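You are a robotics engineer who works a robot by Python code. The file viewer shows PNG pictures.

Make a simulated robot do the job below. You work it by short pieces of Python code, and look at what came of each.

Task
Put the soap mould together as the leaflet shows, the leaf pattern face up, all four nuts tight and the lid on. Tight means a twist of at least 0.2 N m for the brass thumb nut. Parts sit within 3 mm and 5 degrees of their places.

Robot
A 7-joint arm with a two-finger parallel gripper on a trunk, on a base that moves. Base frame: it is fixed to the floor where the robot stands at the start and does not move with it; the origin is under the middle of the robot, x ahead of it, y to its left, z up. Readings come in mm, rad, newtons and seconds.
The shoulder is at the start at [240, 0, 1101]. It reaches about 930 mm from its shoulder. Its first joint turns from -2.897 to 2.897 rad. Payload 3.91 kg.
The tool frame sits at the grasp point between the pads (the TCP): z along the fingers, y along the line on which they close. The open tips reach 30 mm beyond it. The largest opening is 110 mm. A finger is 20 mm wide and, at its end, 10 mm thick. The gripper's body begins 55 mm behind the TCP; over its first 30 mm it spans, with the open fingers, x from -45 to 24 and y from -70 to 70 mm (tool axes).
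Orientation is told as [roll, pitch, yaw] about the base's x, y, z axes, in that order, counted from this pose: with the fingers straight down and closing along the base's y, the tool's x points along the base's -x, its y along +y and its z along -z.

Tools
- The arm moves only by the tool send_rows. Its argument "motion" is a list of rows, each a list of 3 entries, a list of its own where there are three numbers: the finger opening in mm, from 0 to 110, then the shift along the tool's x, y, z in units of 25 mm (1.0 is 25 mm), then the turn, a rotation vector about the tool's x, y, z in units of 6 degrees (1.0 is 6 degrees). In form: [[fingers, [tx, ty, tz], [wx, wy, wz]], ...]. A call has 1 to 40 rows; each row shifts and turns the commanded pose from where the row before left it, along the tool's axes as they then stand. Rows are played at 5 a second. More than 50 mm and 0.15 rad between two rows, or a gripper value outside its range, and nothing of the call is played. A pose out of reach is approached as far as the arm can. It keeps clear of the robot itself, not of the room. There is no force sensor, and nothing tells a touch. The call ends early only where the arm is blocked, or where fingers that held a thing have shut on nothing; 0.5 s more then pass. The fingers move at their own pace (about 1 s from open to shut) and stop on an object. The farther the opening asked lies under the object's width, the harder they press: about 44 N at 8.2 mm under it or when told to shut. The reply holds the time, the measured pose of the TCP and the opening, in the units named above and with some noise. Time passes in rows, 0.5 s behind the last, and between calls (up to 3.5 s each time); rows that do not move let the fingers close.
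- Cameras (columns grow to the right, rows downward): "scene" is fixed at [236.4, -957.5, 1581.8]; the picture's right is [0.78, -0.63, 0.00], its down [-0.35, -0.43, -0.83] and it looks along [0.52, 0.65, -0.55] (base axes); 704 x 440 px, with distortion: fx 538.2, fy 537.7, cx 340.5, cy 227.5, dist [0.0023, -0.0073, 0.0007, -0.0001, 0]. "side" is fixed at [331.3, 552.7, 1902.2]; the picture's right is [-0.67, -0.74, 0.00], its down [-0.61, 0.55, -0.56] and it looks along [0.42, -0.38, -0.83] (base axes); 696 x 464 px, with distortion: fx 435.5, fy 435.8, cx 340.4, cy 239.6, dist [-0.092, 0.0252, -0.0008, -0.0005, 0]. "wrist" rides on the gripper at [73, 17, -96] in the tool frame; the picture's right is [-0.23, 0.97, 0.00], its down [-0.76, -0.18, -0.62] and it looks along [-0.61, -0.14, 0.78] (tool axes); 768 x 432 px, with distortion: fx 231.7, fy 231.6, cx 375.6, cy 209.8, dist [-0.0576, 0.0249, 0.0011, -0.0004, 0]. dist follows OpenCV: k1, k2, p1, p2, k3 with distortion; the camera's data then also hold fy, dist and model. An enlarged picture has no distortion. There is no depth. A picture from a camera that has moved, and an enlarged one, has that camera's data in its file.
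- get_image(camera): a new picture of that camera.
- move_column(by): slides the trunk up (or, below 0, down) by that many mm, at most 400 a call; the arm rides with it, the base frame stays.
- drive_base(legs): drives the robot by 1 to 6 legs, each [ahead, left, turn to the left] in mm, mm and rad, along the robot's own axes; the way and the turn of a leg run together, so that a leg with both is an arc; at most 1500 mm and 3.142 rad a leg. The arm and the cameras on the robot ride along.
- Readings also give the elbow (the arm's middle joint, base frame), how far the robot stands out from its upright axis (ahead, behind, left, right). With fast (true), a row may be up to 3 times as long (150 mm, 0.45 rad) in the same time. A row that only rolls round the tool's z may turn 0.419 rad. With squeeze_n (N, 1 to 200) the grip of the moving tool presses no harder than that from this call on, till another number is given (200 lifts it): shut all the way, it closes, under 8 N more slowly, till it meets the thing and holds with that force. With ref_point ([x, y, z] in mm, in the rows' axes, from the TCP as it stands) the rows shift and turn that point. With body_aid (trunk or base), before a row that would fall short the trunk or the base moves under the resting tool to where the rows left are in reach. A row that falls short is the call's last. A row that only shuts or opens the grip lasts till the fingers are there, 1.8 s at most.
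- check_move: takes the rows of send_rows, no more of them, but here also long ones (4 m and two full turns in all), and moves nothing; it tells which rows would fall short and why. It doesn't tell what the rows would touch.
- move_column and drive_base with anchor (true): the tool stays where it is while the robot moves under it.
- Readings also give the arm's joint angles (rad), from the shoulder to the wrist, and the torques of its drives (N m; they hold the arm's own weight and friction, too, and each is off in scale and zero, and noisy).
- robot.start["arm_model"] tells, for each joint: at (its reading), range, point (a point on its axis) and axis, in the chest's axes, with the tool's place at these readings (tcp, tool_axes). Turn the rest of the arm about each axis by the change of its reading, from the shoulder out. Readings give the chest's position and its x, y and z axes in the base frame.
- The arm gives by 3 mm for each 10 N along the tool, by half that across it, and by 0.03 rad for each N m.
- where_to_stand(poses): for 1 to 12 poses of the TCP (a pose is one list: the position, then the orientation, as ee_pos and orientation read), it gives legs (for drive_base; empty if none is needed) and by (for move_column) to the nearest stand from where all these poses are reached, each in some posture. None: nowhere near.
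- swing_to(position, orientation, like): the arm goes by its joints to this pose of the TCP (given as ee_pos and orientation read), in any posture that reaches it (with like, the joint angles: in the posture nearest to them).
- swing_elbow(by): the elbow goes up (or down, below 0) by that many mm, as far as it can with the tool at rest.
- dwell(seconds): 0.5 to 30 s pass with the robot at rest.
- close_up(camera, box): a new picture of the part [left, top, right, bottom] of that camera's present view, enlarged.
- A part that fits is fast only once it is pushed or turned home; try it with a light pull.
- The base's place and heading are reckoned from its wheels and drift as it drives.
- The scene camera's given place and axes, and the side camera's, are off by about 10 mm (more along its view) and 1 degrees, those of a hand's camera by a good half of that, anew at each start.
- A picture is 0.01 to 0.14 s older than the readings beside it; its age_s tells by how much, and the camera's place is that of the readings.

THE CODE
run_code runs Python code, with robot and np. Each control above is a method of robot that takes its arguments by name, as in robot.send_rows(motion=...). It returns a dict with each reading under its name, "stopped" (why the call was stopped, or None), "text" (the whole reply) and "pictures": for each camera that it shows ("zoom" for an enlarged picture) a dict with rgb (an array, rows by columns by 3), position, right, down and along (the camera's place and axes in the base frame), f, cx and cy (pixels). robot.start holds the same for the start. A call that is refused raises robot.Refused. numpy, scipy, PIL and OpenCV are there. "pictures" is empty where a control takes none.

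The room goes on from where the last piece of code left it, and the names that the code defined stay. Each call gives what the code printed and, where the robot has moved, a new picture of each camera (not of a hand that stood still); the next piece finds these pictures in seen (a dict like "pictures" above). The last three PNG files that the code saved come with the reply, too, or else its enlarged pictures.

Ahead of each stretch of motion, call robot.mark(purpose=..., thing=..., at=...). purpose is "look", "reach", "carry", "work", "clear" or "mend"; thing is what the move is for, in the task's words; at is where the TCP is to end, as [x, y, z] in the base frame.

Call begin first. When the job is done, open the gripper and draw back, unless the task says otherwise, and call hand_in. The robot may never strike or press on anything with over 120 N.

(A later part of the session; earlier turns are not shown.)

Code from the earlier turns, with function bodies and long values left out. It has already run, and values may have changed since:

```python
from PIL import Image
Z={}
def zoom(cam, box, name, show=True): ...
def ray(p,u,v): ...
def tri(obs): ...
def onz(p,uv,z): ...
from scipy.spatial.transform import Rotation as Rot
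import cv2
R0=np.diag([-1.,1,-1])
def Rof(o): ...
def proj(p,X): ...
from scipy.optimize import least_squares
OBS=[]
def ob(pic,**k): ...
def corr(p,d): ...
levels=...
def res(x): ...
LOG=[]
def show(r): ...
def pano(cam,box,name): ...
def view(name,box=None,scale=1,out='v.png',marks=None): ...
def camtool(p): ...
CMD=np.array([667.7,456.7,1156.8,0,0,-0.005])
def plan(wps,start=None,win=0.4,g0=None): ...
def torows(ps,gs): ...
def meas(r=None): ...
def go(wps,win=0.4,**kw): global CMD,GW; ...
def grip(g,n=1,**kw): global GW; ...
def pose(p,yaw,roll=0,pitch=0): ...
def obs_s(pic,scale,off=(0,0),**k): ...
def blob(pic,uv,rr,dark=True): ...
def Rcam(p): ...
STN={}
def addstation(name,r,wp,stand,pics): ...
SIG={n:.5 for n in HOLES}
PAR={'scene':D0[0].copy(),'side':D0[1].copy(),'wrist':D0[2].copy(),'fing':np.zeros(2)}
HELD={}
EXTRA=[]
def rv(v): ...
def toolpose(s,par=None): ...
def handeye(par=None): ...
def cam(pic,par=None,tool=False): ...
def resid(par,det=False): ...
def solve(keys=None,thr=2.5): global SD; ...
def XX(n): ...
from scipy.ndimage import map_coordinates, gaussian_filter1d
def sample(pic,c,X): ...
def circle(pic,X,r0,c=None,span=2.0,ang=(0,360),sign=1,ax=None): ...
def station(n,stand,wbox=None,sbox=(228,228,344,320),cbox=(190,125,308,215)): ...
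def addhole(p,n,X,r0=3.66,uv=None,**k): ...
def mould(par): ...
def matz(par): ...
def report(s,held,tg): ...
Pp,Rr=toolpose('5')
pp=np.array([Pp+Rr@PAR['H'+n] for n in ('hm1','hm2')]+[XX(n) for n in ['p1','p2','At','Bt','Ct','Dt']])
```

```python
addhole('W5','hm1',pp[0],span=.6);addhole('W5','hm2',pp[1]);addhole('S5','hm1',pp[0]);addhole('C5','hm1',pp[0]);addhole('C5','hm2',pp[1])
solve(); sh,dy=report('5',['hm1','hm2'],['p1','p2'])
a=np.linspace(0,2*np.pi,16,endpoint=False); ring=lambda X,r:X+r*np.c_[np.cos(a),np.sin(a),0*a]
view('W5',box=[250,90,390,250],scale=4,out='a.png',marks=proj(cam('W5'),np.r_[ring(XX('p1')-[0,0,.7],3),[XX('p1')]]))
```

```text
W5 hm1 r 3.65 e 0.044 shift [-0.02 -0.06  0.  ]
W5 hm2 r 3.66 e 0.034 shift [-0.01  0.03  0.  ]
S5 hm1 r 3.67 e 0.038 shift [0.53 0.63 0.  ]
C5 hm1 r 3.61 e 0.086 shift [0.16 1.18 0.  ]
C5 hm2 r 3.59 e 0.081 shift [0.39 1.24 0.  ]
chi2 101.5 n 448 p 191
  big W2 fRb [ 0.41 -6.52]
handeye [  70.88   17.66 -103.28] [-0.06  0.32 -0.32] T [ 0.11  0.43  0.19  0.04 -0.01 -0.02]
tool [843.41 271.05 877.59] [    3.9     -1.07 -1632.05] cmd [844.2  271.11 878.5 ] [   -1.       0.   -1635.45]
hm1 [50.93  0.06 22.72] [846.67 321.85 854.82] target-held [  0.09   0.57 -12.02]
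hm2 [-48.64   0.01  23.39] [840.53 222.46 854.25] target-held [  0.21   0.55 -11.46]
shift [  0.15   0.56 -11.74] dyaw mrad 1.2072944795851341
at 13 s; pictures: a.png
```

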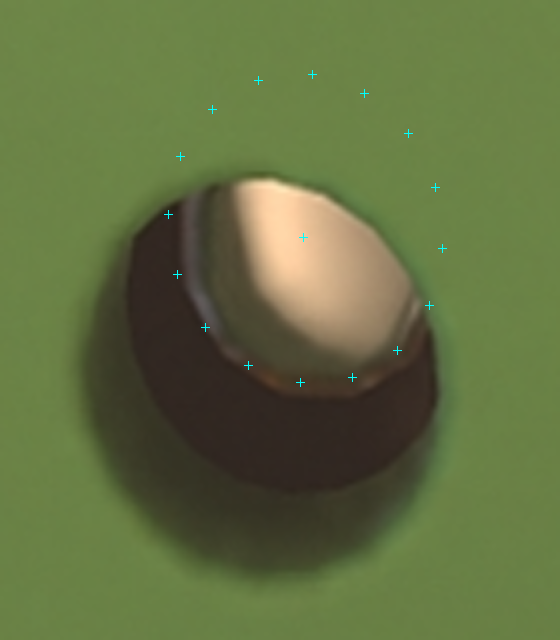

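```python
r=go([(CMD+[0.35,0.35,-3,0,0,0],25,None),(CMD+[0.35,0.35,-11.0,0,0,0],25,None)],win=.2)
```

```text
t 14.2 pos [844.3, 270.9, 868.9] ori [0.0, -0.004, -1.632] w 57.2 stopped None
  q [0.749, 1.728, -1.74, 2.084, -1.515, 1.349, -0.197] tau [1.03, 13.07, 5.09, -0.6, -0.17, 0.13, 0.11] elbow [719.1, -60.7, 1153.5] base [196.0, 163.6, -0.007] chest [336.9, 161.2, 1101.6]
  rows 4 meas-cmd [-0.25 -0.56  1.4 ] [ 1.   -4.    3.45] mrad
at 14 s; pictures: scene, wrist, side
```

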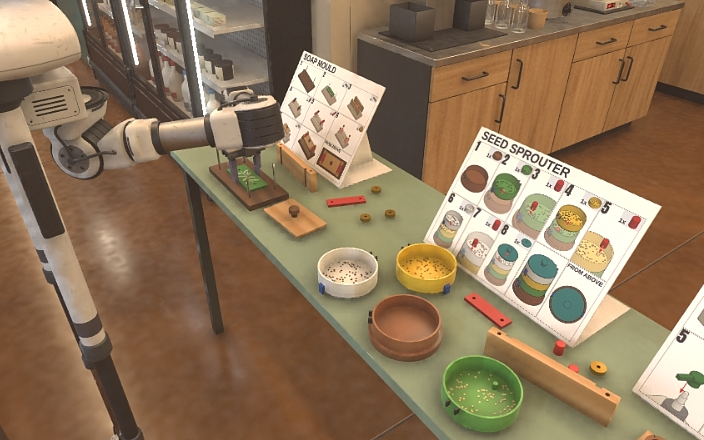

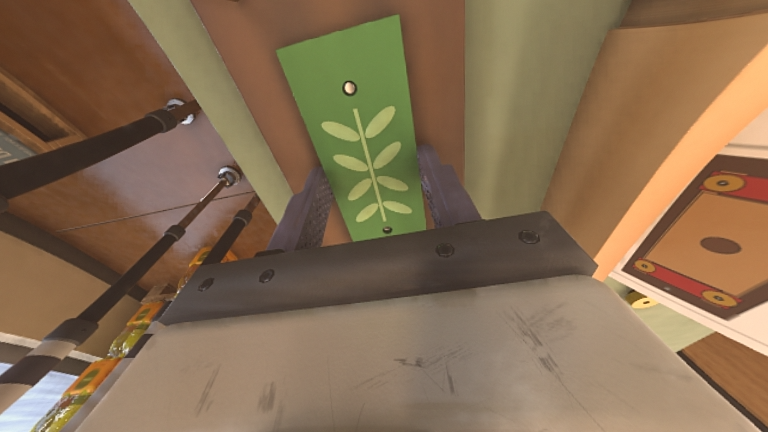

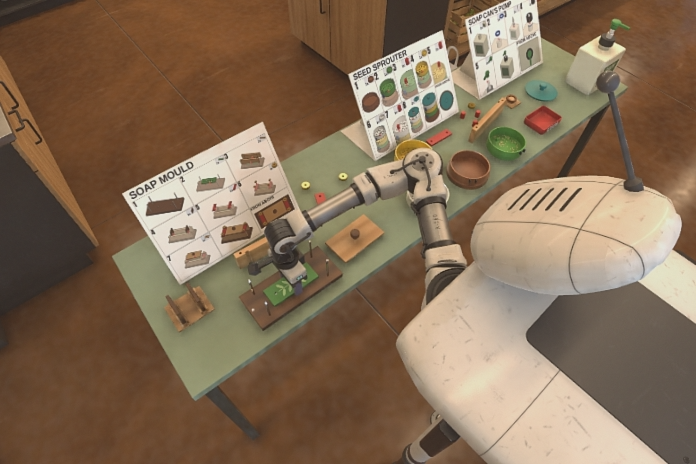

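```python
station('6',1,[300,60,428,132])
Pp,Rr=toolpose('6'); pp=np.array([Pp+Rr@PAR['H'+n] for n in ('hm1','hm2')])
addhole('S6','hm1',pp[0],span=.8);addhole('C6','hm1',pp[0]);addhole('C6','hm2',pp[1])
solve(['T6']); report('6',['hm1','hm2'],['p1','p2'])
view('W6',scale=1,out='a.png'); view('C6',scale=1.3,out='c.png')
```

```text
6 readings differ [-0.14  1.86  0.73] [ 1.26  1.21 -2.12]
S6 hm1 r 4.03 e 0.161 shift [-0.66  0.39  0.  ]
C6 hm1 r 3.63 e 0.071 shift [-0.6  -0.78  0.  ]
C6 hm2 r 3.62 e 0.047 shift [-0.19 -0.48  0.  ]
chi2 104.3 n 460 p 6
  big W2 fRb [ 0.41 -6.52]
handeye [  70.88   17.66 -103.28] [-0.06  0.32 -0.32] T [-0.11  0.19 -0.5  -0.41  0.04  0.75]
tool [844.12 272.02 868.77] [   -0.66    -3.82 -1632.3 ] cmd [844.55 271.46 867.5 ] [   -1.       0.   -1635.45]
hm1 [50.93  0.06 22.72] [847.29 322.76 845.85] target-held [-0.53 -0.35 -3.06]
hm2 [-48.64   0.01  23.39] [841.12 223.38 845.56] target-held [-0.38 -0.36 -2.77]
shift [-0.46 -0.35 -2.91] dyaw mrad 1.4866648848943276
at 14 s; pictures: a.png, c.png
```

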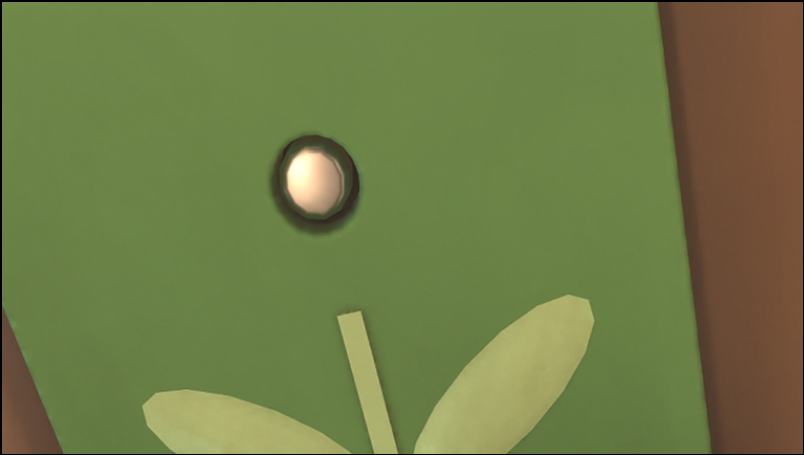

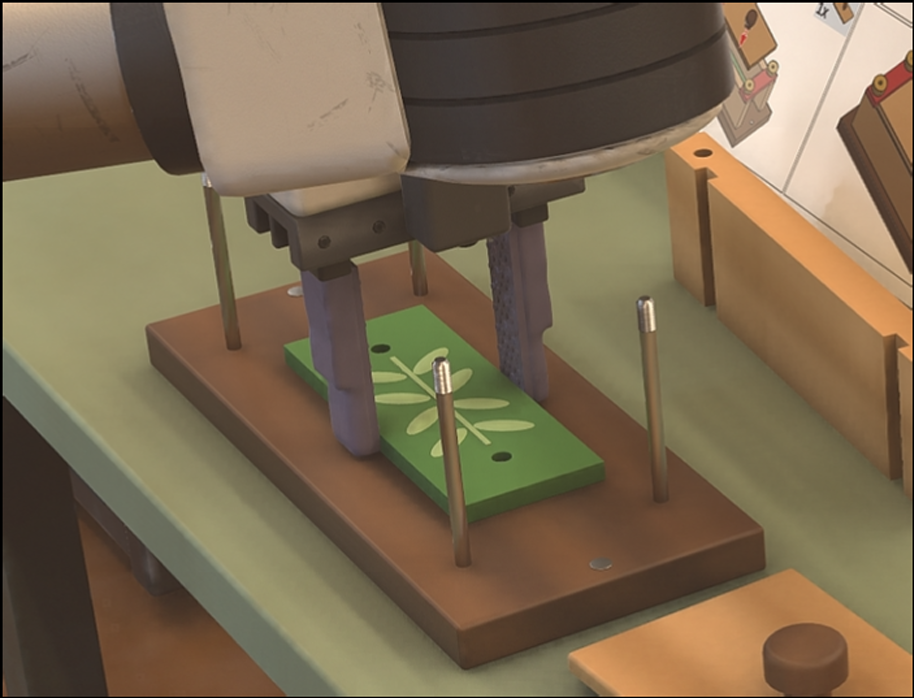

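```python
def undist(camn,uv):
    p=robot.start['pictures'][camn]; K=np.array([[p['f'],0,p['cx']],[0,p['fy'],p['cy']],[0,0,1]])
    return cv2.undistortPoints(np.array([[uv]],float),K,np.array(p['dist']))[0,0]
def rawcam(camn):
    c=cam('base_'+camn); c.update(f=1,cx=0,cy=0); return c
def triraw(a,b): return tri([(rawcam('side'),undist('side',a)),(rawcam('scene'),undist('scene',b))])
for n,a,b in [('soap TL',(122,193),(303,51)),('soap TR',(262,122),(385,87)),('soap BL',(180,284),(268,137)),('soap BR',(301,212),(340,188)),
 ('seed TL',(348,75),(482,127)),('seed TR',(442,30),(661,206)),('seed BL',(374,160),(424,240)),('seed BR',(458,113),(571,348))]: print(n,*triraw(a,b))
print('pump BL',onz(rawcam('scene'),undist('scene',(632,392)),820), onz(rawcam('side'),undist('side',(478,100)),820))
```

```text
soap TL [1206.77  496.76 1085.31] [2.1, 2.1]
soap TR [1184.24   81.01 1084.83] [0.5, 0.5]
soap BL [1057.82  505.28  825.79] [2.7, 2.7]
soap BR [1034.04   87.13  823.86] [1.3, 1.3]
seed TL [1186.77 -247.47 1081.59] [0.5, 0.5]
seed TR [1160.42 -666.33 1084.86] [0.1, 0.1]
seed BL [1040.27 -238.24  824.9 ] [0.1, 0.1]
seed BR [1010.37 -655.47  820.09] [1.2, 1.2]
pump BL [1004.13 -778.95  820.  ] [1006.76 -776.04  820.  ]
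at 14 s; pictures: none, as the robot has not moved
```

```python
W1c=(XX('w1a')+XX('w1b'))/2; d=XX('w1a')-XX('w1b'); y1=np.arctan2(d[1],d[0])-np.pi; print(W1c,np.degrees(y1))
robot.mark(purpose='clear',thing='leaf pattern plate',at=[846,270,925])
r=grip(70)
robot.mark(purpose='reach',thing='side wall',at=[W1c[0],W1c[1],878])
r=go([(pose([848,270,928],CMD[5]),170,70),(pose([W1c[0]-15,W1c[1]+3,945],y1),170,48),(pose([W1c[0],W1c[1],930],y1),80,48),(pose([W1c[0],W1c[1],878],y1),100,48)])
```

```text
[984.05 232.51 879.88] -97.51940145709078
t 15.0 pos [844.6, 272.4, 868.3] ori [0.0, -0.002, -1.632] w 69.9 stopped None
  q [0.749, 1.726, -1.742, 2.084, -1.517, 1.347, -0.197] tau [1.5, 13.45, 5.17, -0.6, -0.24, -0.03, 0.06] elbow [720.6, -57.9, 1151.1] base [196.0, 163.6, -0.007] chest [337.0, 161.2, 1101.5]
  meas-cmd [0.05 0.94 0.8 ] [ 1.   -2.    3.45] mrad
t 17.9 pos [984.4, 231.5, 879.4] ori [-0.004, 0.001, -1.698] w 48.0 stopped None
  q [0.649, 1.689, -1.733, 1.595, -1.45, 1.407, -0.524] tau [2.26, 18.05, 7.37, -0.62, -0.09, 0.05, 0.05] elbow [741.1, -29.6, 1137.8] base [196.0, 163.6, -0.007] chest [337.2, 161.2, 1101.5]
  rows 12 meas-cmd [ 0.35 -1.01  1.4 ] [-4.    1.    4.03] mrad
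at 18 s; pictures: scene, wrist, side
```

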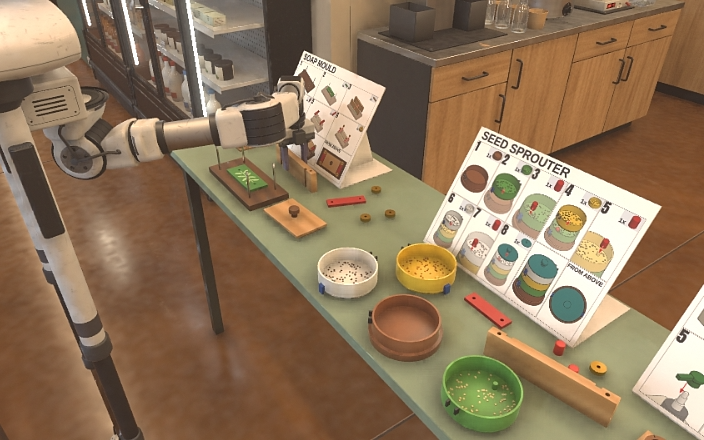

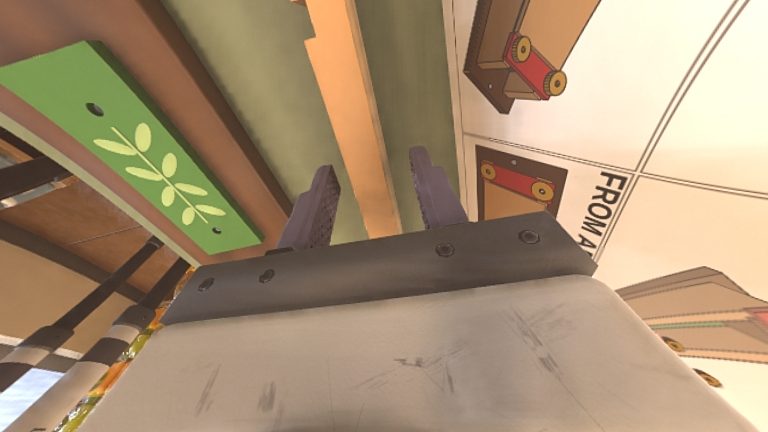

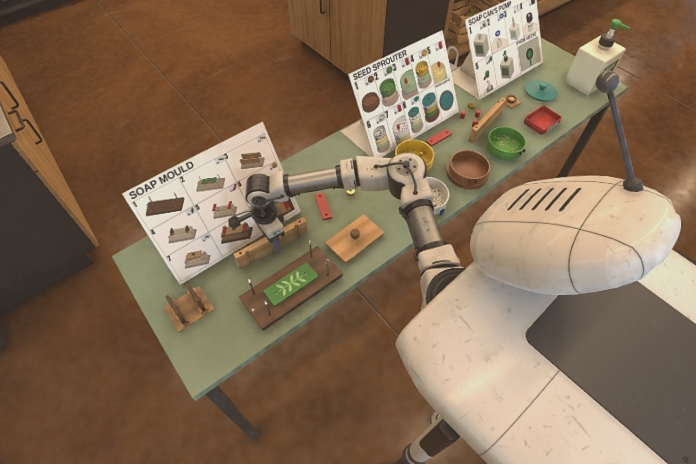

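```python
station('7',1,[70,0,420,245],sbox=(225,210,341,320),cbox=(205,128,323,215))
PAR['XM1']=XX('p1')+[.4,.3,2.9]; PAR['XM2']=XX('p2')+[.4,.3,2.9]; levels.append(['M1','M2'])
for p in ('W7','C7'):
    for n in ('M1','M2'): addhole(p,n,XX(n),span=2 if p=='W7' else 1.2)
for n in ('w1a','w1b'): addhole('S7',n,XX(n))
addhole('C7','w1b',XX('w1b'))
solve(); print(PAR['T7']*[1,1,1,1e3,1e3,1e3],handeye()[0])
Pp,Rr=toolpose('7')
for n in ('w1a','w1b'): print(n,Rr.T@(XX(n)-Pp))
def ortho(pic,c,org,ax,ay,xr,yr,res,out=None,grid=None):
    xs=np.arange(xr[0],xr[1],res); ys=np.arange(yr[0],yr[1],res)
    X=np.array(org,float)+xs[None,:,None]*np.array(ax,float)+ys[:,None,None]*np.array(ay,float)
    im=sample(pic,c,X).clip(0,255).astype(np.uint8).copy()
    if grid:
        for x in np.arange(np.ceil(xr[0]/grid)*grid,xr[1],grid):
            u=int(round((x-xr[0])/res)); cv2.putText(im,'%g'%x,(u-8,10),0,.35,(255,255,255),1)
            for y in np.arange(np.ceil(yr[0]/grid)*grid,yr[1],grid):
                v=int(round((y-yr[0])/res)); cv2.drawMarker(im,(u,v),(0,255,255),cv2.MARKER_CROSS,5,1); cv2.putText(im,'%g'%y,(0,v+3),0,.35,(255,255,255),1)
    if out: Image.fromarray(im).save(out)
    return im
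u=XX('w1a')-XX('w1b'); u/=np.linalg.norm(u); v=np.array([u[1],-u[0],0])
_=ortho('W7',cam('W7'),(XX('w1a')+XX('w1b'))/2,u,v,(-30,95),(-15,15),.1,'a.png',10)
view('S7',scale=1.3,out='b.png'); view('C7',scale=1.3,out='c.png')
```

```text
7 readings differ [ 0.34  0.32 -0.1 ] [-1.57 -0.1   0.61]
W7 M1 r 3.69 e 0.04 shift [ 0.43 -1.53  0.  ]
W7 M2 r 3.7 e 0.039 shift [ 0.09 -1.99  0.  ]
C7 M1 r 3.62 e 0.075 shift [0.26 0.34 0.  ]
C7 M2 r 3.62 e 0.082 shift [0.11 0.02 0.  ]
S7 w1a r 3.64 e 0.045 shift [-0.11  0.1   0.  ]
S7 w1b r 3.61 e 0.042 shift [-0.07  0.14  0.  ]
C7 w1b r 3.6 e 0.061 shift [-0.01 -0.19  0.  ]
chi2 105.9 n 482 p 209
  big W2 fRb [ 0.39 -6.46]
[-0.4   0.42  0.36  0.21  0.29 -0.16] [  70.87   17.75 -103.29]
w1a [97.08  0.53  0.16]
w1b [-96.88  -0.24   0.1 ]
at 18 s; pictures: a.png, b.png, c.png
```

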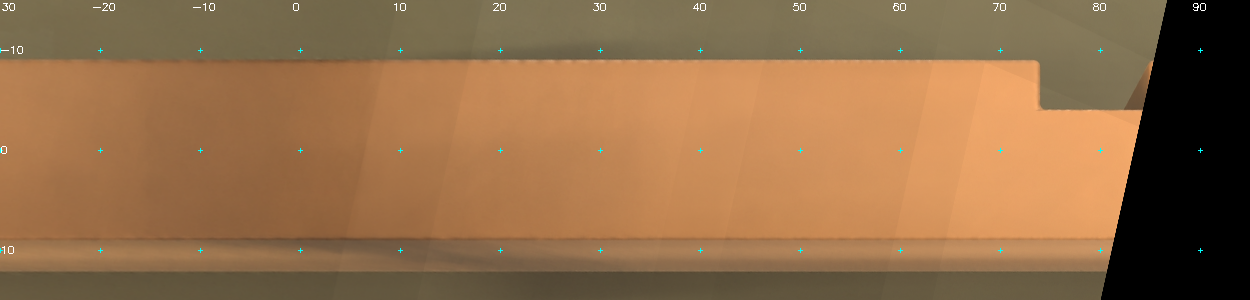

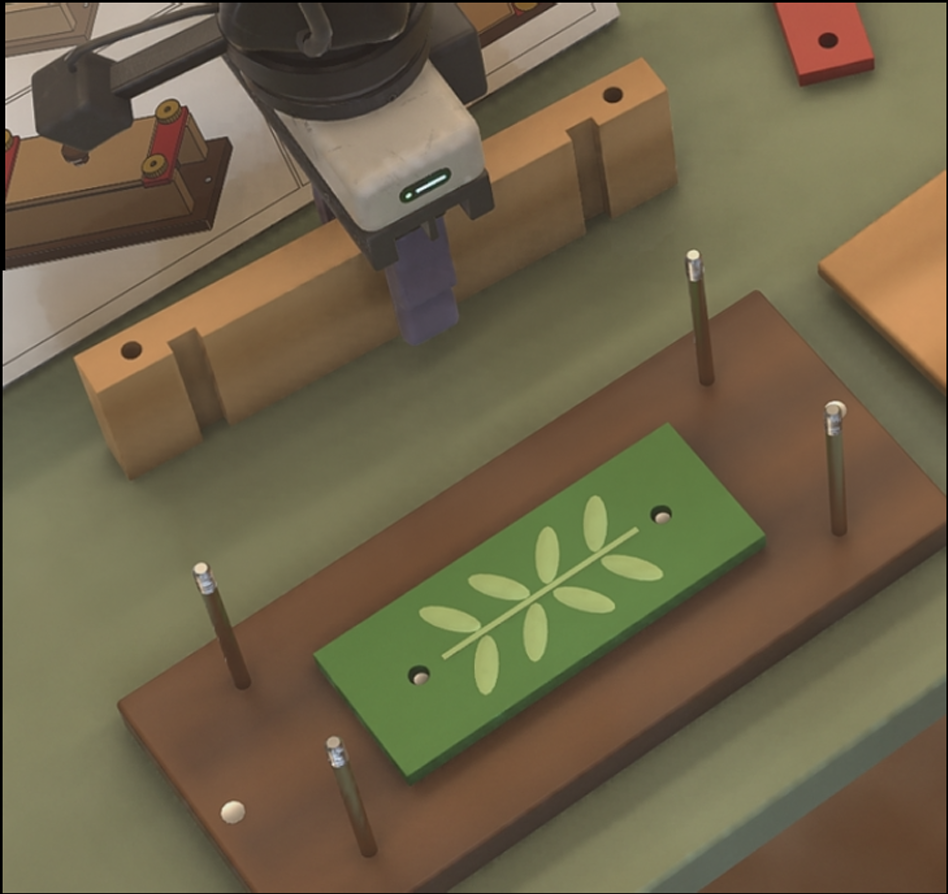

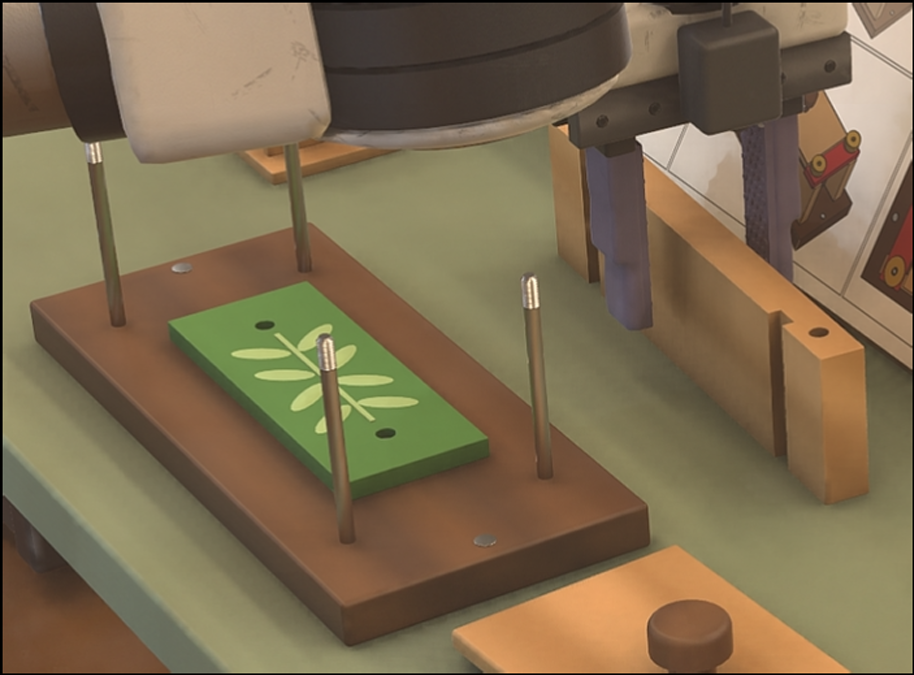

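```python
r=grip(0,1,squeeze_n=44); assert 14<r['gripper_width']<20
MC=(XX('At')+XX('Bt')+XX('Ct')+XX('Dt'))/4; d=XX('At')+XX('Bt')-XX('Ct')-XX('Dt'); MY=np.arctan2(d[1],d[0]); print(MC,np.degrees(MY))
T=(XX('At')+XX('Ct'))/2
robot.mark(purpose='carry',thing='side wall',at=[T[0],T[1],898])
r=go([(pose([975,236,985],y1),170,None),(pose([915,258,1000],MY-np.pi),150,None),(pose([T[0],T[1],996],MY-np.pi),100,None),(pose([T[0],T[1],983],MY-np.pi),50,None)])
```

```text
t 19.0 pos [984.4, 231.5, 879.0] ori [-0.002, 0.0, -1.698] w 17.8 stopped None
  q [0.649, 1.691, -1.735, 1.597, -1.452, 1.405, -0.52] tau [2.02, 17.08, 7.21, -0.58, -0.03, 0.07, 0.0] elbow [741.1, -29.6, 1137.8] base [196.0, 163.6, -0.007] chest [337.2, 161.3, 1101.4]
  meas-cmd [ 0.35 -1.01  1.  ] [-2.    0.    4.03] mrad
[843.83 272.4  917.49] 86.5252820248046
t 21.6 pos [884.0, 269.8, 981.8] ori [0.004, 0.0, -1.633] w 17.8 stopped None
  q [0.747, 1.85, -1.532, 1.934, -1.3, 1.504, -0.328] tau [2.2, 14.41, 7.46, -2.08, -0.12, -0.02, -0.04] elbow [713.4, -51.3, 1199.2] base [196.0, 163.6, -0.007] chest [336.8, 160.6, 1100.8]
  rows 11 meas-cmd [ 1.24 -0.24 -1.2 ] [ 4.    0.   -1.56] mrad
at 22 s; pictures: scene, wrist, side
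```

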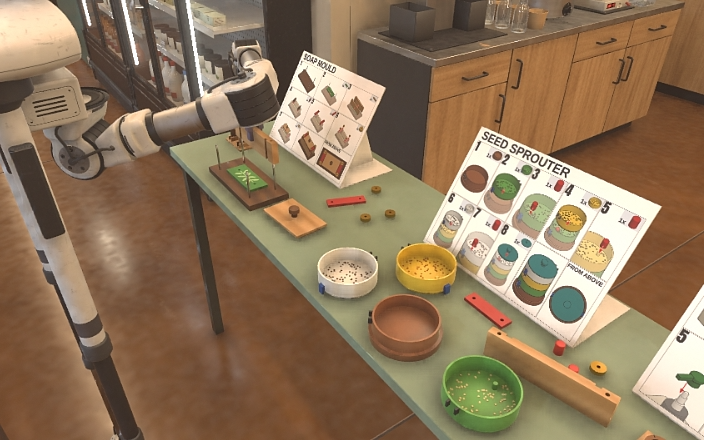

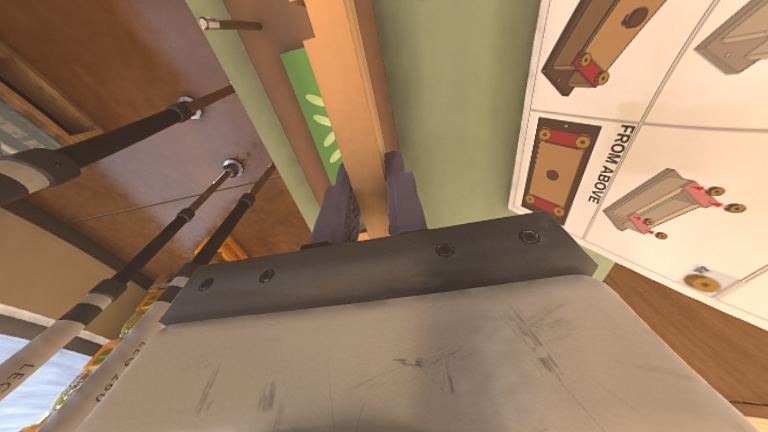

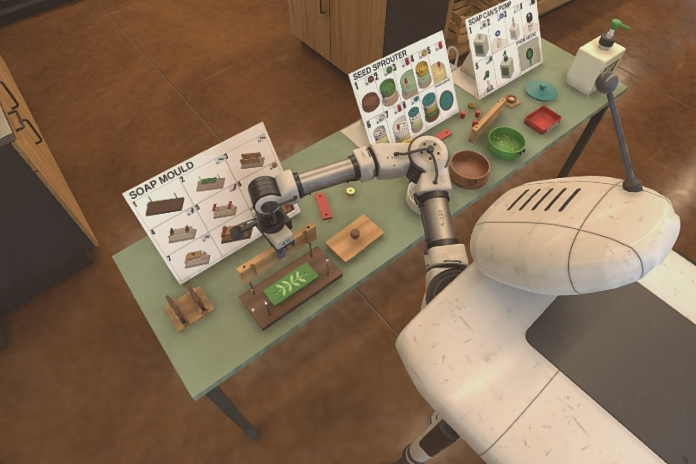

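```python
station('8',1,[200,0,440,245],sbox=(222,220,338,315),cbox=(190,100,308,200))
HELD.update(h1a=[97.1,0,0.1],h1b=[-96.9,0,0.1])
Pp,Rr=toolpose('8'); pp=np.array([Pp+Rr@HELD[n] for n in ('h1a','h1b')]+[XX(n) for n in ['M1','M2','At','Bt','Ct','Dt']])
view('W8',scale=.6,out='a.png',marks=proj(cam('W8'),pp)); view('S8',scale=1.3,out='b.png',marks=proj(cam('S8'),pp)); view('C8',scale=1.3,out='c.png',marks=proj(cam('C8'),pp))
```

```text
8 readings differ [-2.54 -0.46  0.76] [-0.52 -0.44 -0.68]
at 22 s; pictures: a.png, b.png, c.png
```

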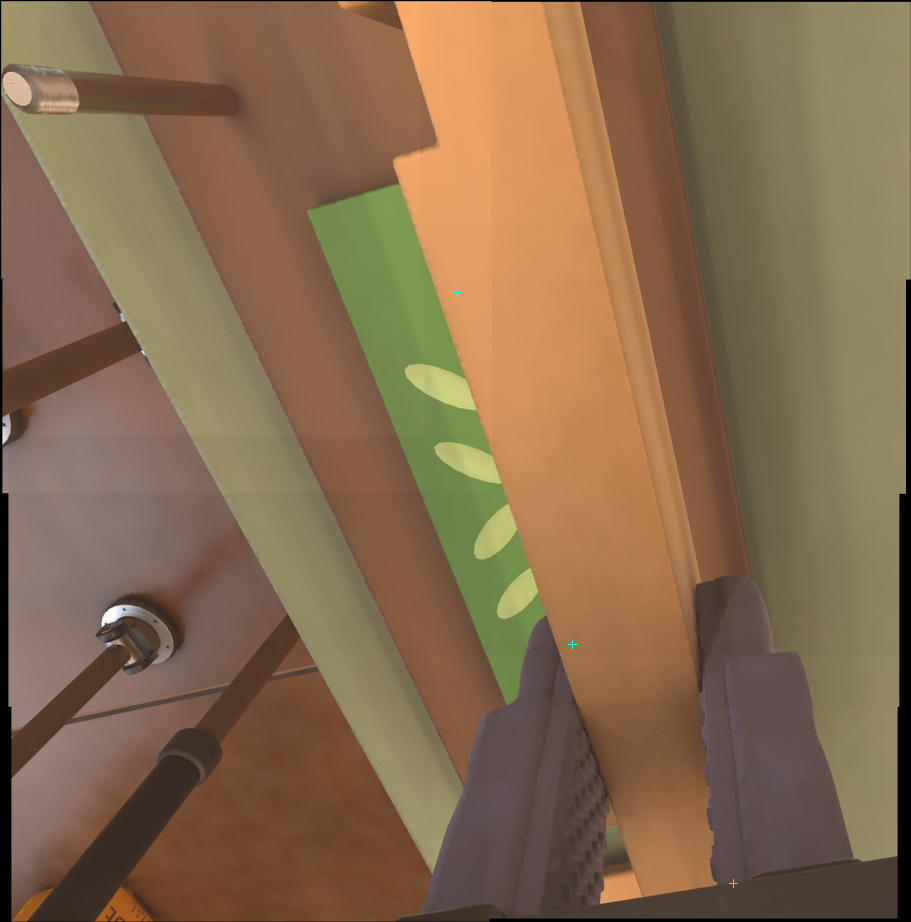

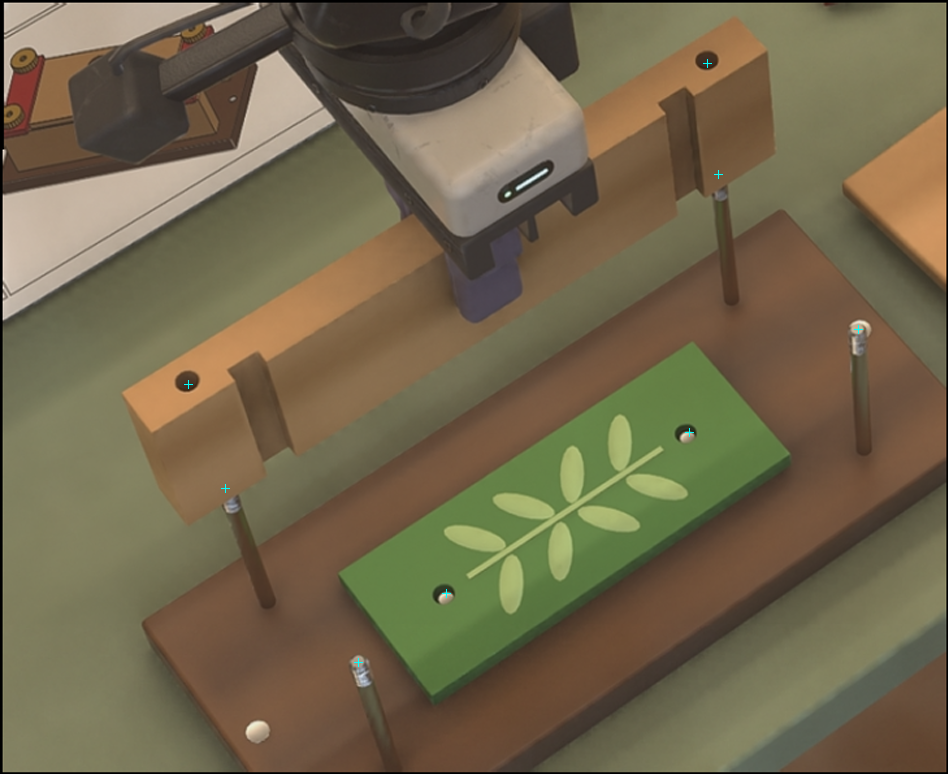

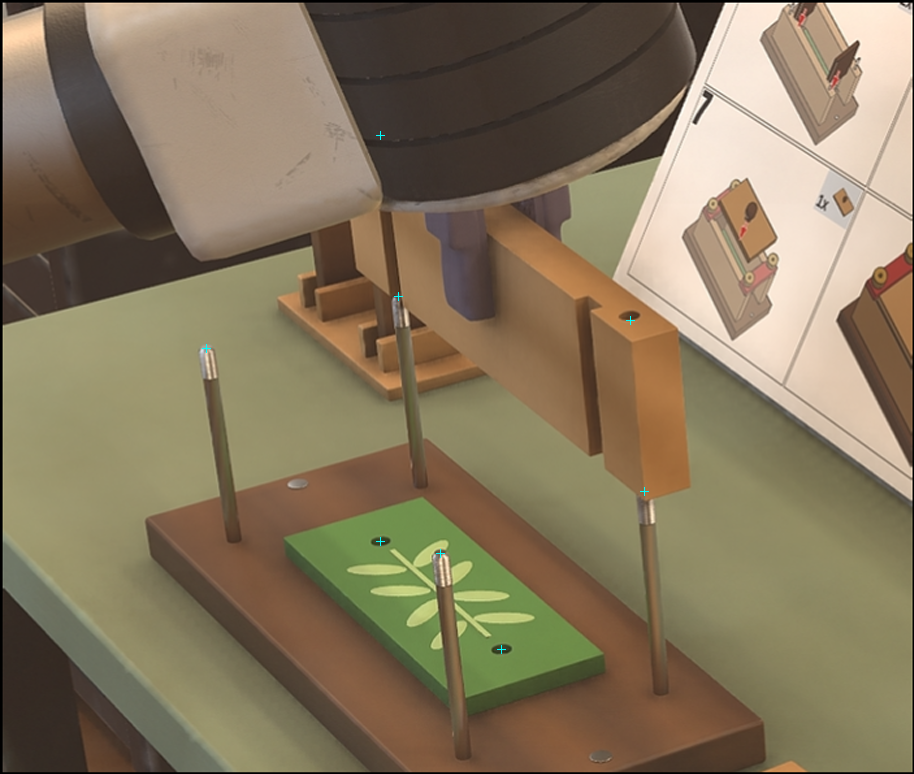

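```python
def edgepts(pic,c,A,B,span=8,n=14,sg=1.2):
    a,b=proj(c,np.array([A,B])); t=(b-a)/np.linalg.norm(b-a); nn=np.array([-t[1],t[0]]); im=Z[pic]['rgb']
    ss=np.arange(-span,span+.01,.25); out=[]
    for f in np.linspace(0,1,n):
        uv=(a+(b-a)*f)+ss[:,None,None]*nn+np.arange(-2,3)[None,:,None]*t
        if uv.min()<3 or uv[...,0].max()>im.shape[1]-4 or uv[...,1].max()>im.shape[0]-4: continue
        v=np.stack([map_coordinates(im[...,k],[uv[...,1],uv[...,0]],order=1,output=float) for k in range(3)],-1).mean(1)
        g=np.linalg.norm(gaussian_filter1d(v,sg*4,axis=0,order=1,mode='nearest'),axis=1)
        out.append(a+(b-a)*f+ss[g.argmax()]*nn)
    return np.array(out)
def linedist(c,A,B,uv):
    a,b=proj(c,np.array([A,B])); t=(b-a)/np.linalg.norm(b-a); return (uv-a)@np.array([-t[1],t[0]])
def fitobj(P0,R0_,segs,pts_=(),prior=(1,1,1,.01,.01,.01),spans=(1.2,.6)):
    """segs: (pic,cam,A,B) object frame; pts_: (cam,X,uv)"""
    x=np.zeros(6); P0=np.array(P0,float); T=lambda x,X:P0+R0_@x[:3]+R0_@rv(x[3:])@np.array(X,float)
    for sp in spans:
        E=[]
        for p,c,A,B in segs:
            k=c['f']/((T(x,A)-c['position'])@c['along']); E.append(edgepts(p,c,T(x,A),T(x,B),max(2,sp*k)))
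        def f(x): return np.concatenate([linedist(c,T(x,A),T(x,B),e)/1.5 for (p,c,A,B),e in zip(segs,E) if len(e)]+[(proj(c,T(x,X))[0]-uv)/.5 for c,X,uv in pts_]+[x/prior])
        x=least_squares(f,x,loss='soft_l1',f_scale=.7,x_scale=prior).x
    print('  edge res px',[round(float(np.median(linedist(c,T(x,A),T(x,B),e))),1) for (p,c,A,B),e in zip(segs,E) if len(e)],[ (proj(c,T(x,X))[0]-uv).round(1).tolist() for c,X,uv in pts_])
    return P0+R0_@x[:3],R0_@rv(x[3:])
def wallsegs(pic,side=-1):
    c=cam(pic,tool=True); h=8.95
    return [(pic,c,A,B) for A,B in [([15,-h,0],[70,-h,0]),([15,h,0],[78,h,0]),([20,h,60],[80,h,60]),([73.95,side*8,0],[73.95,side*5,0]),([75,side*4,0],[80,side*4,0]),([-28,-h,0],[-15,-h,0])]]
for p in ('W7','W8'):
    Pw,Rw=fitobj([0,0,0],np.eye(3),wallsegs(p),prior=(1,1,.5,.005,.005,.01)); print(p,Pw,Rot.from_matrix(Rw).as_rotvec()*1000)
addhole('S8','h1a',pp[0],span=2);addhole('S8','h1b',pp[1],span=2);addhole('C8','h1b',pp[1],uv=(629/1.3,315.5/1.3))
obs_s('W8',.6,Bt=(17,88),Bb=(231,101))
def heldprior(n,X,sg):
    X=np.array(X,float); HELD[n]=X; PAR['H'+n]=X.copy(); EXTRA.append(lambda par:(par['H'+n]-X)/sg)
heldprior('h1a',Pw+Rw@[97,0,0],[.2,.2,.4]); heldprior('h1b',Pw+Rw@[-97,0,0],[.2,.3,.6])
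solve(); sh,dy=report('8',['h1a','h1b'],['At','Ct'])
Pp,Rr=toolpose('8'); print('wall down axis',Rr@Rw@[0,0,64])
```

```text
edge res px [-0.6, -0.4, 0.1, -0.1, 0.4, 0.1] []
W7 [ 0.13 -0.12  0.69] [-5.56 -2.23  4.29]
  edge res px [-0.3, -0.2, 0.0, 0.1, 0.4, -0.0] []
W8 [ 0.06 -0.26 -0.02] [-2.03 -0.38  2.98]
S8 h1a r 3.66 e 0.039 shift [ 1.39 -0.33  0.  ]
S8 h1b r 3.71 e 0.041 shift [ 0.92 -0.49  0.  ]
C8 h1b r 3.56 e 0.092 shift [0.11 0.32 0.  ]
chi2 118.8 n 504 p 221
  big W4 Bb [8.19 2.22]
handeye [  70.66   17.92 -103.32] [ 0.01  0.21 -0.36] T [ 0.24  0.22  1.01  1.54  0.95 -0.09]
tool [882.97 269.79 983.19] [    3.19     1.23 -1633.43] cmd [882.76 270.04 983.  ] [    0.       0.   -1631.44]
h1a [96.96  0.04 -0.08] [889.07 366.55 983.39] target-held [ -0.55   0.2  -66.18]
h1b [-96.98  -0.41  -0.41] [876.49 173.02 983.48] target-held [  0.24   0.11 -66.3 ]
shift [ -0.15   0.15 -66.24] dyaw mrad 4.0732378748922775
wall down axis [  0.34   0.03 -64.  ]
at 22 s; pictures: none, as the robot has not moved
```

```python
c0=CMD+[-.3,.15,0,0,0,.004]
r=go([(c0+[0,0,-3,0,0,0],25,None),(c0+[0,0,-14,0,0,0],30,None)],win=.2)
```

```text
t 22.6 pos [881.9, 269.3, 968.7] ori [0.006, 0.001, -1.625] w 17.8 stopped None
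  q [0.747, 1.833, -1.557, 1.946, -1.325, 1.485, -0.33] tau [1.93, 14.74, 6.83, -0.85, -0.03, 0.16, -0.11] elbow [713.6, -51.5, 1195.7] base [196.0, 163.6, -0.007] chest [336.8, 160.6, 1100.8]
  rows 4 meas-cmd [-0.56 -0.89 -0.3 ] [6.   1.   2.44] mrad
at 23 s; pictures: scene, wrist, side
```

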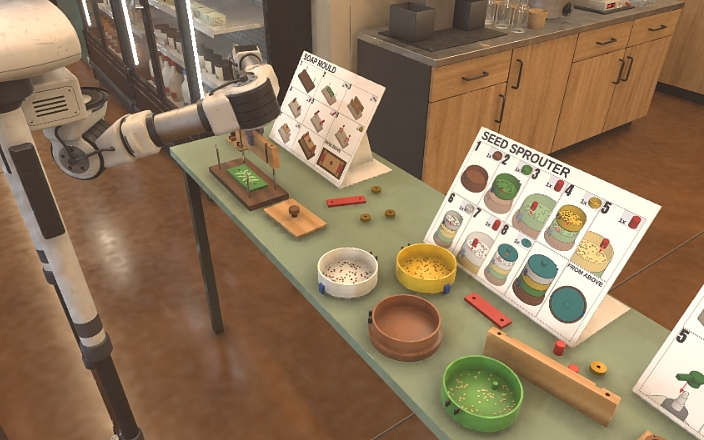

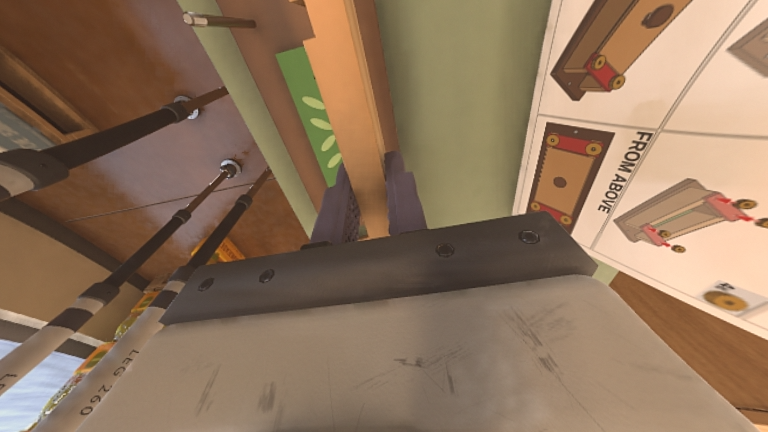

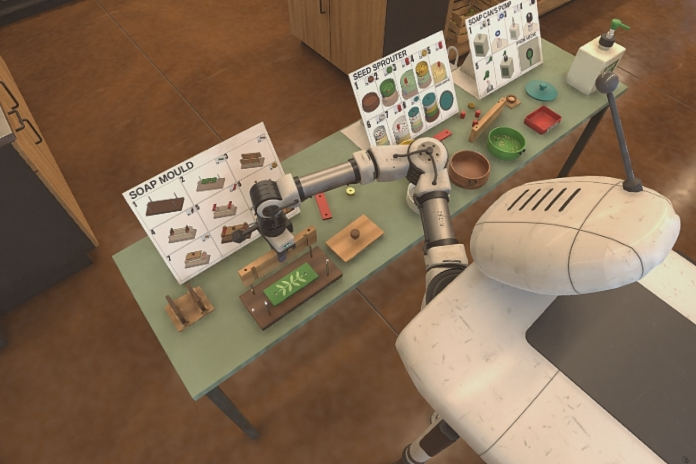

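```python
c1=CMD.copy(); c1[2]=903; c1[1]+=.2; c1[3]-=.002; c2=c1.copy(); c2[2]=895.3
r=go([(c1,70,None),(c2,25,None)],win=.3)
```

```text
t 24.5 pos [883.4, 269.8, 896.1] ori [0.003, 0.0, -1.629] w 17.8 stopped None
  q [0.726, 1.749, -1.689, 1.965, -1.454, 1.393, -0.3] tau [2.34, 13.6, 6.16, 0.06, -0.03, -0.1, -0.19] elbow [724.6, -51.0, 1157.1] base [196.0, 163.6, -0.007] chest [336.6, 160.5, 1100.9]
  rows 8 meas-cmd [ 0.94 -0.59  0.8 ] [ 5.    0.   -1.56] mrad
at 25 s; pictures: scene, wrist, side
```

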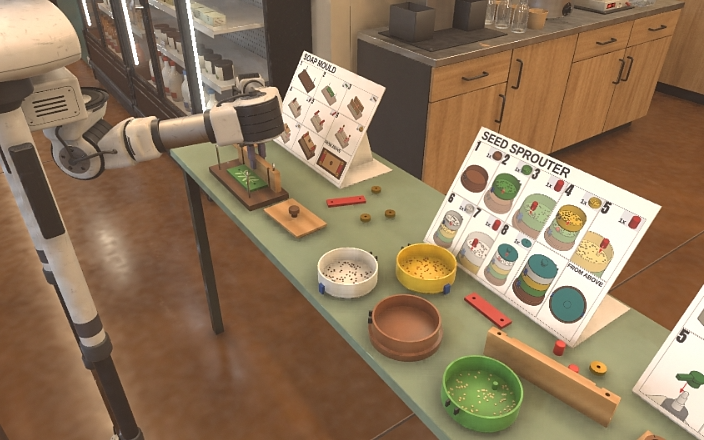

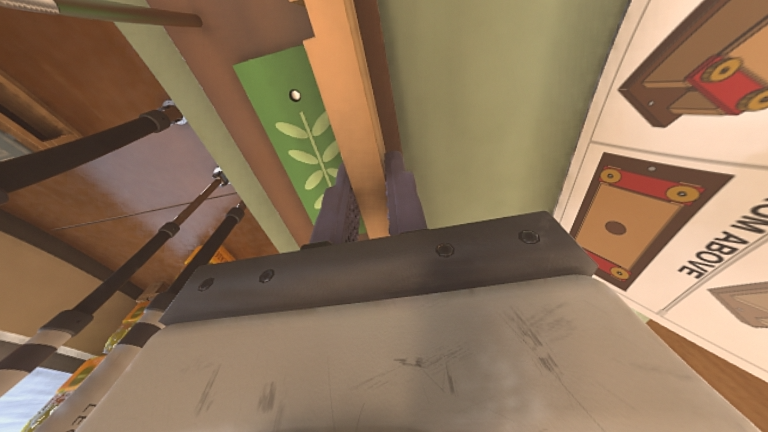

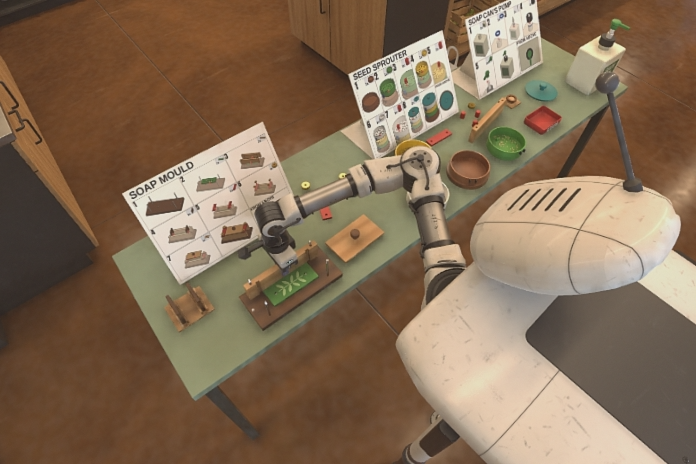

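```python
station('9',1,None,sbox=(225,225,341,320),cbox=(190,125,308,215))
view('S9',scale=1.3,out='b.png'); view('C9',scale=1.3,out='c.png')
W2c=(XX('w2a')+XX('w2b'))/2; d=XX('w2a')-XX('w2b'); y2=np.arctan2(d[1],d[0])-np.pi; print(W2c,np.degrees(y2))
for n,a,b in [('peg1',(256,202),(366,171)),('peg3',(327,249),(406,243))]: print(n,*tri([(cam('far_side'),a),(cam('far_scene'),b)]))
print('peg2',onz(cam('far_side'),(344,193),850))
print('bowl',[onz(cam('far_side'),uv,862) for uv in [(403,350),(430,300),(490,280),(623,365),(540,432)]])
print(robot.where_to_stand(poses=[[*W2c,0,0,y2],[W2c[0],W2c[1],1010,0,0,y2]])['text'])
for n in ['s1a','s1b','s2a','s2b','n1','n2','n3','n4','kn','e1a','e1b','e2a','e2b']: print(n,XX(n))
```

```text
9 readings differ [-1.53 -1.33  0.3 ] [-2.52 -1.57 -0.49]
[ 894.26 -676.64  879.17] -81.88338747263427
peg1 [ 982.87 -646.31  842.15] [0.3, 0.3]
peg3 [ 954.39 -686.6   817.05] [15.3, 15.3]
peg2 [ 945.4  -686.17  850.  ]
bowl [array([ 824.77, -583.81,  862.  ]), array([ 840.89, -631.85,  862.  ]), array([ 827.2 , -674.13,  862.  ]), array([ 728.55, -671.69,  862.  ]), array([ 728.27, -587.67,  862.  ])]
legs: [[150.0, -375.0, 0.0]]
by: 0.0
s1a [1039.57    3.34  827.16]
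s1b [969.23  37.03 827.18]
s2a [ 969.4  -454.59  827.17]
s2b [ 962.9  -532.31  827.16]
n1 [1103.31   10.64  833.26]
n2 [1050.19 -105.34  833.25]
n3 [987.32 -81.24 833.27]
n4 [ 996.2  -718.25  833.25]
kn [844.77  31.95 859.2 ]
e1a [1014.83  547.48  884.31]
e1b [947.73 551.31 884.35]
e2a [1010.87  487.66  884.33]
e2b [943.95 491.58 884.33]
at 25 s; pictures: scene, wrist, side, b.png, c.png
```

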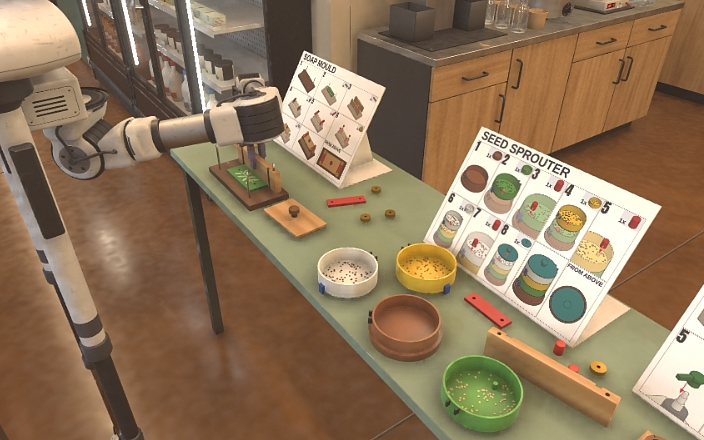

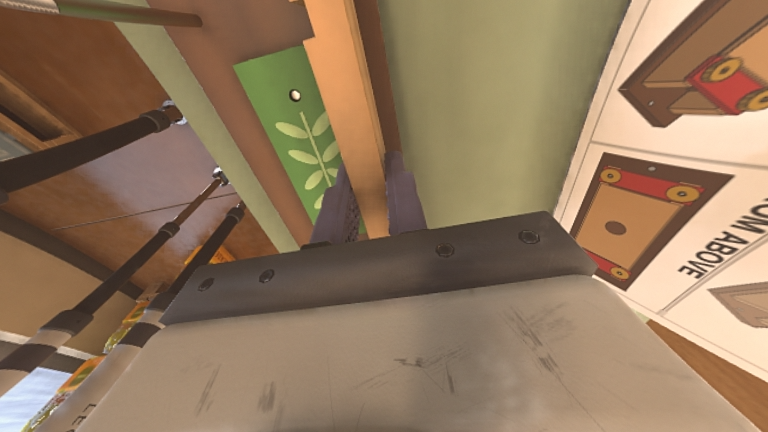

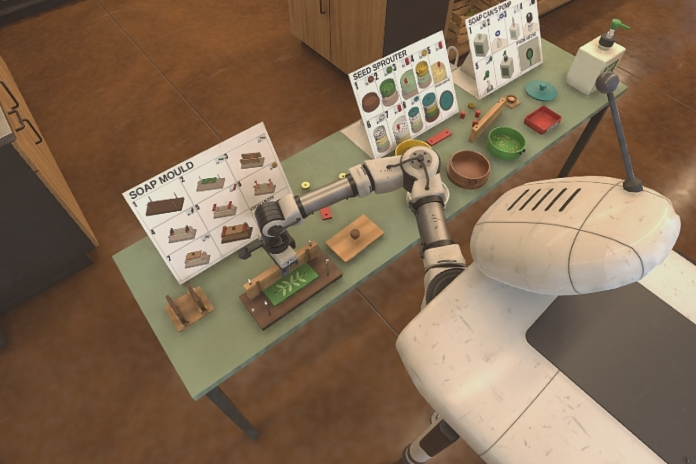

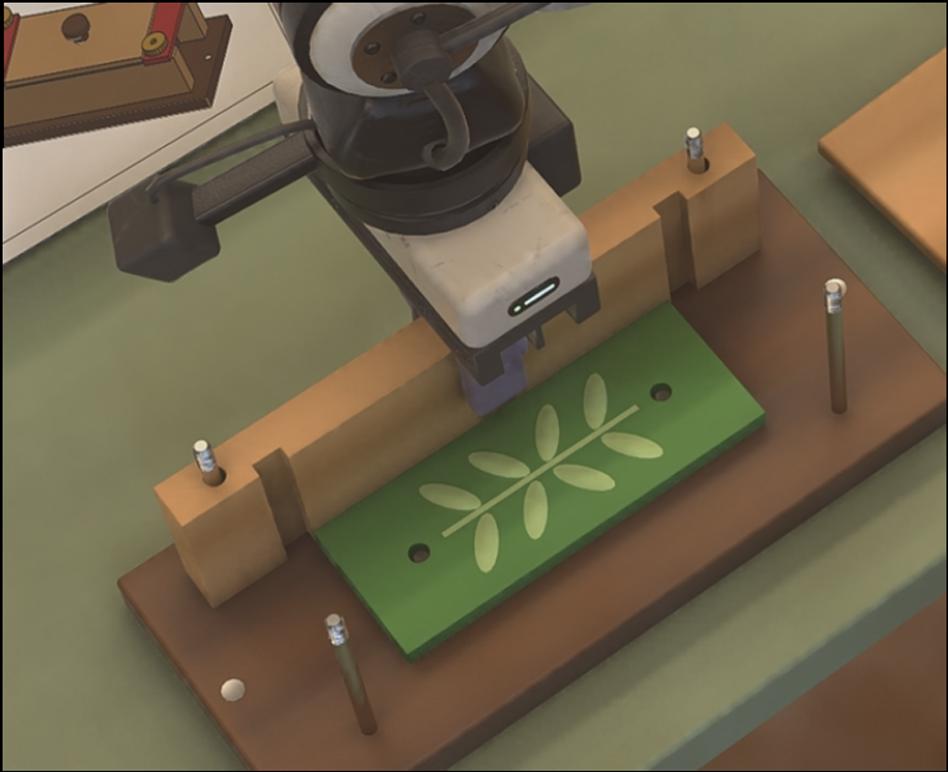

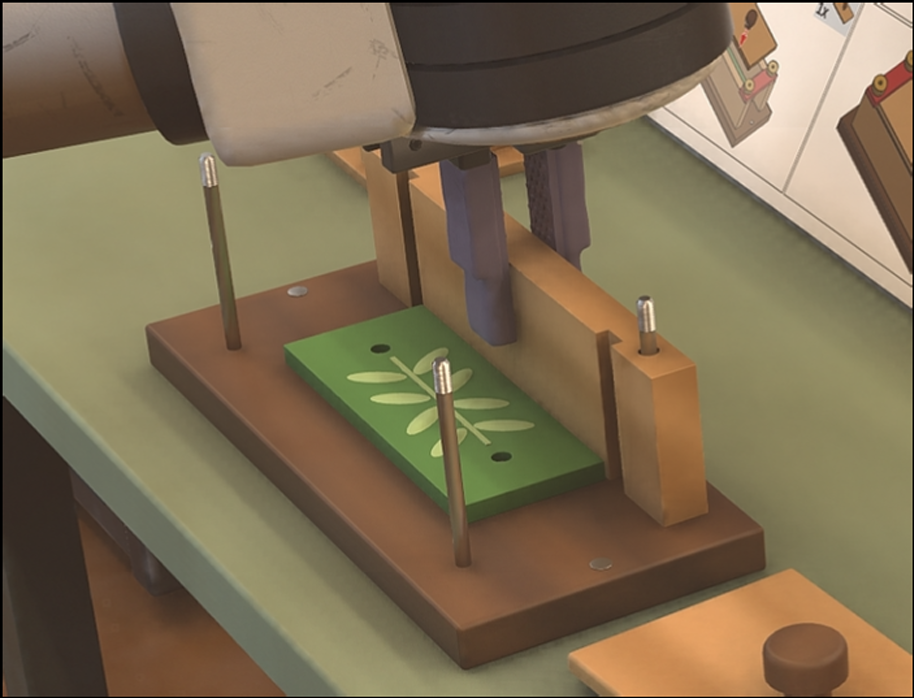

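```python
def drive(legs):
    global CMD
    a=LOG[-1]; r=robot.drive_base(legs=legs); show(r)
    h=lambda r:np.arctan2(r['chest axes'][0][1],r['chest axes'][0][0]); dh=h(r)-h(a)
    CMD=CMD.copy(); CMD[:2]=(rv([0,0,dh])@(CMD[:3]-a['chest position'])+r['chest position'])[:2]; CMD[5]+=dh
    e=meas()-CMD; print('  meas-cmd',e[:3],e[3:]*1000,'mrad'); 
    if r['stopped']: print(r['text'])
    return r
robot.mark(purpose='clear',thing='side wall',at=[884,230,990])
r=grip(44)
r=go([(pose([883,270,950],CMD[5]),170,None),(pose([884,230,990],CMD[5]+.03),200,None)])
robot.mark(purpose='reach',thing='second side wall',at=[W2c[0],W2c[1],878])
r=drive([[0,-620,0]]); assert not r['stopped']
r=go([(pose([W2c[0],W2c[1]+15,985],y2),210,None),(pose([W2c[0],W2c[1],945],y2),130,None)])
```

```text
t 25.5 pos [882.7, 269.3, 895.7] ori [0.003, 0.0, -1.627] w 43.7 stopped None
  q [0.726, 1.747, -1.691, 1.965, -1.456, 1.391, -0.3] tau [1.58, 14.19, 6.77, -0.4, -0.16, -0.06, 0.04] elbow [724.7, -52.3, 1160.1] base [196.0, 163.6, -0.007] chest [336.7, 160.6, 1100.8]
  meas-cmd [ 0.24 -1.09  0.4 ] [5.   0.   0.44] mrad
t 27.2 pos [885.2, 229.1, 989.2] ori [-0.003, 0.004, -1.597] w 43.7 stopped None
  q [0.846, 1.854, -1.51, 1.95, -1.283, 1.522, -0.443] tau [1.81, 13.81, 6.36, -1.63, -0.07, -0.01, 0.01] elbow [690.9, -75.8, 1201.9] base [196.0, 163.6, -0.007] chest [336.7, 160.6, 1100.8]
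  rows 6 meas-cmd [ 1.2 -0.9 -0.8] [-3.    4.    0.44] mrad
t 32.5 pos [881.6, -380.2, 989.7] ori [-0.004, 0.001, -1.595] w 43.7 stopped None
  q [0.846, 1.854, -1.51, 1.95, -1.283, 1.522, -0.442] tau [1.8, 14.44, 6.78, -2.09, -0.11, 0.01, 0.01] elbow [688.8, -685.7, 1204.2] base [195.5, -456.4, 0.002] chest [335.1, -452.8, 1101.4]
  meas-cmd [-0.5   0.85 -0.3 ] [-4.    1.   -1.86] mrad
t 35.1 pos [893.9, -675.7, 943.5] ori [-0.008, 0.003, -1.427] w 43.7 stopped None
  q [1.337, 1.712, -1.564, 1.756, -1.426, 1.557, -1.293] tau [1.74, 16.14, 7.55, -0.54, -0.14, -0.03, 0.05] elbow [550.8, -792.6, 1150.0] base [195.5, -456.6, 0.002] chest [335.2, -453.3, 1101.4]
  rows 11 meas-cmd [-0.36  0.94 -1.5 ] [-8.    3.    2.13] mrad
at 35 s; pictures: scene, wrist, side
```

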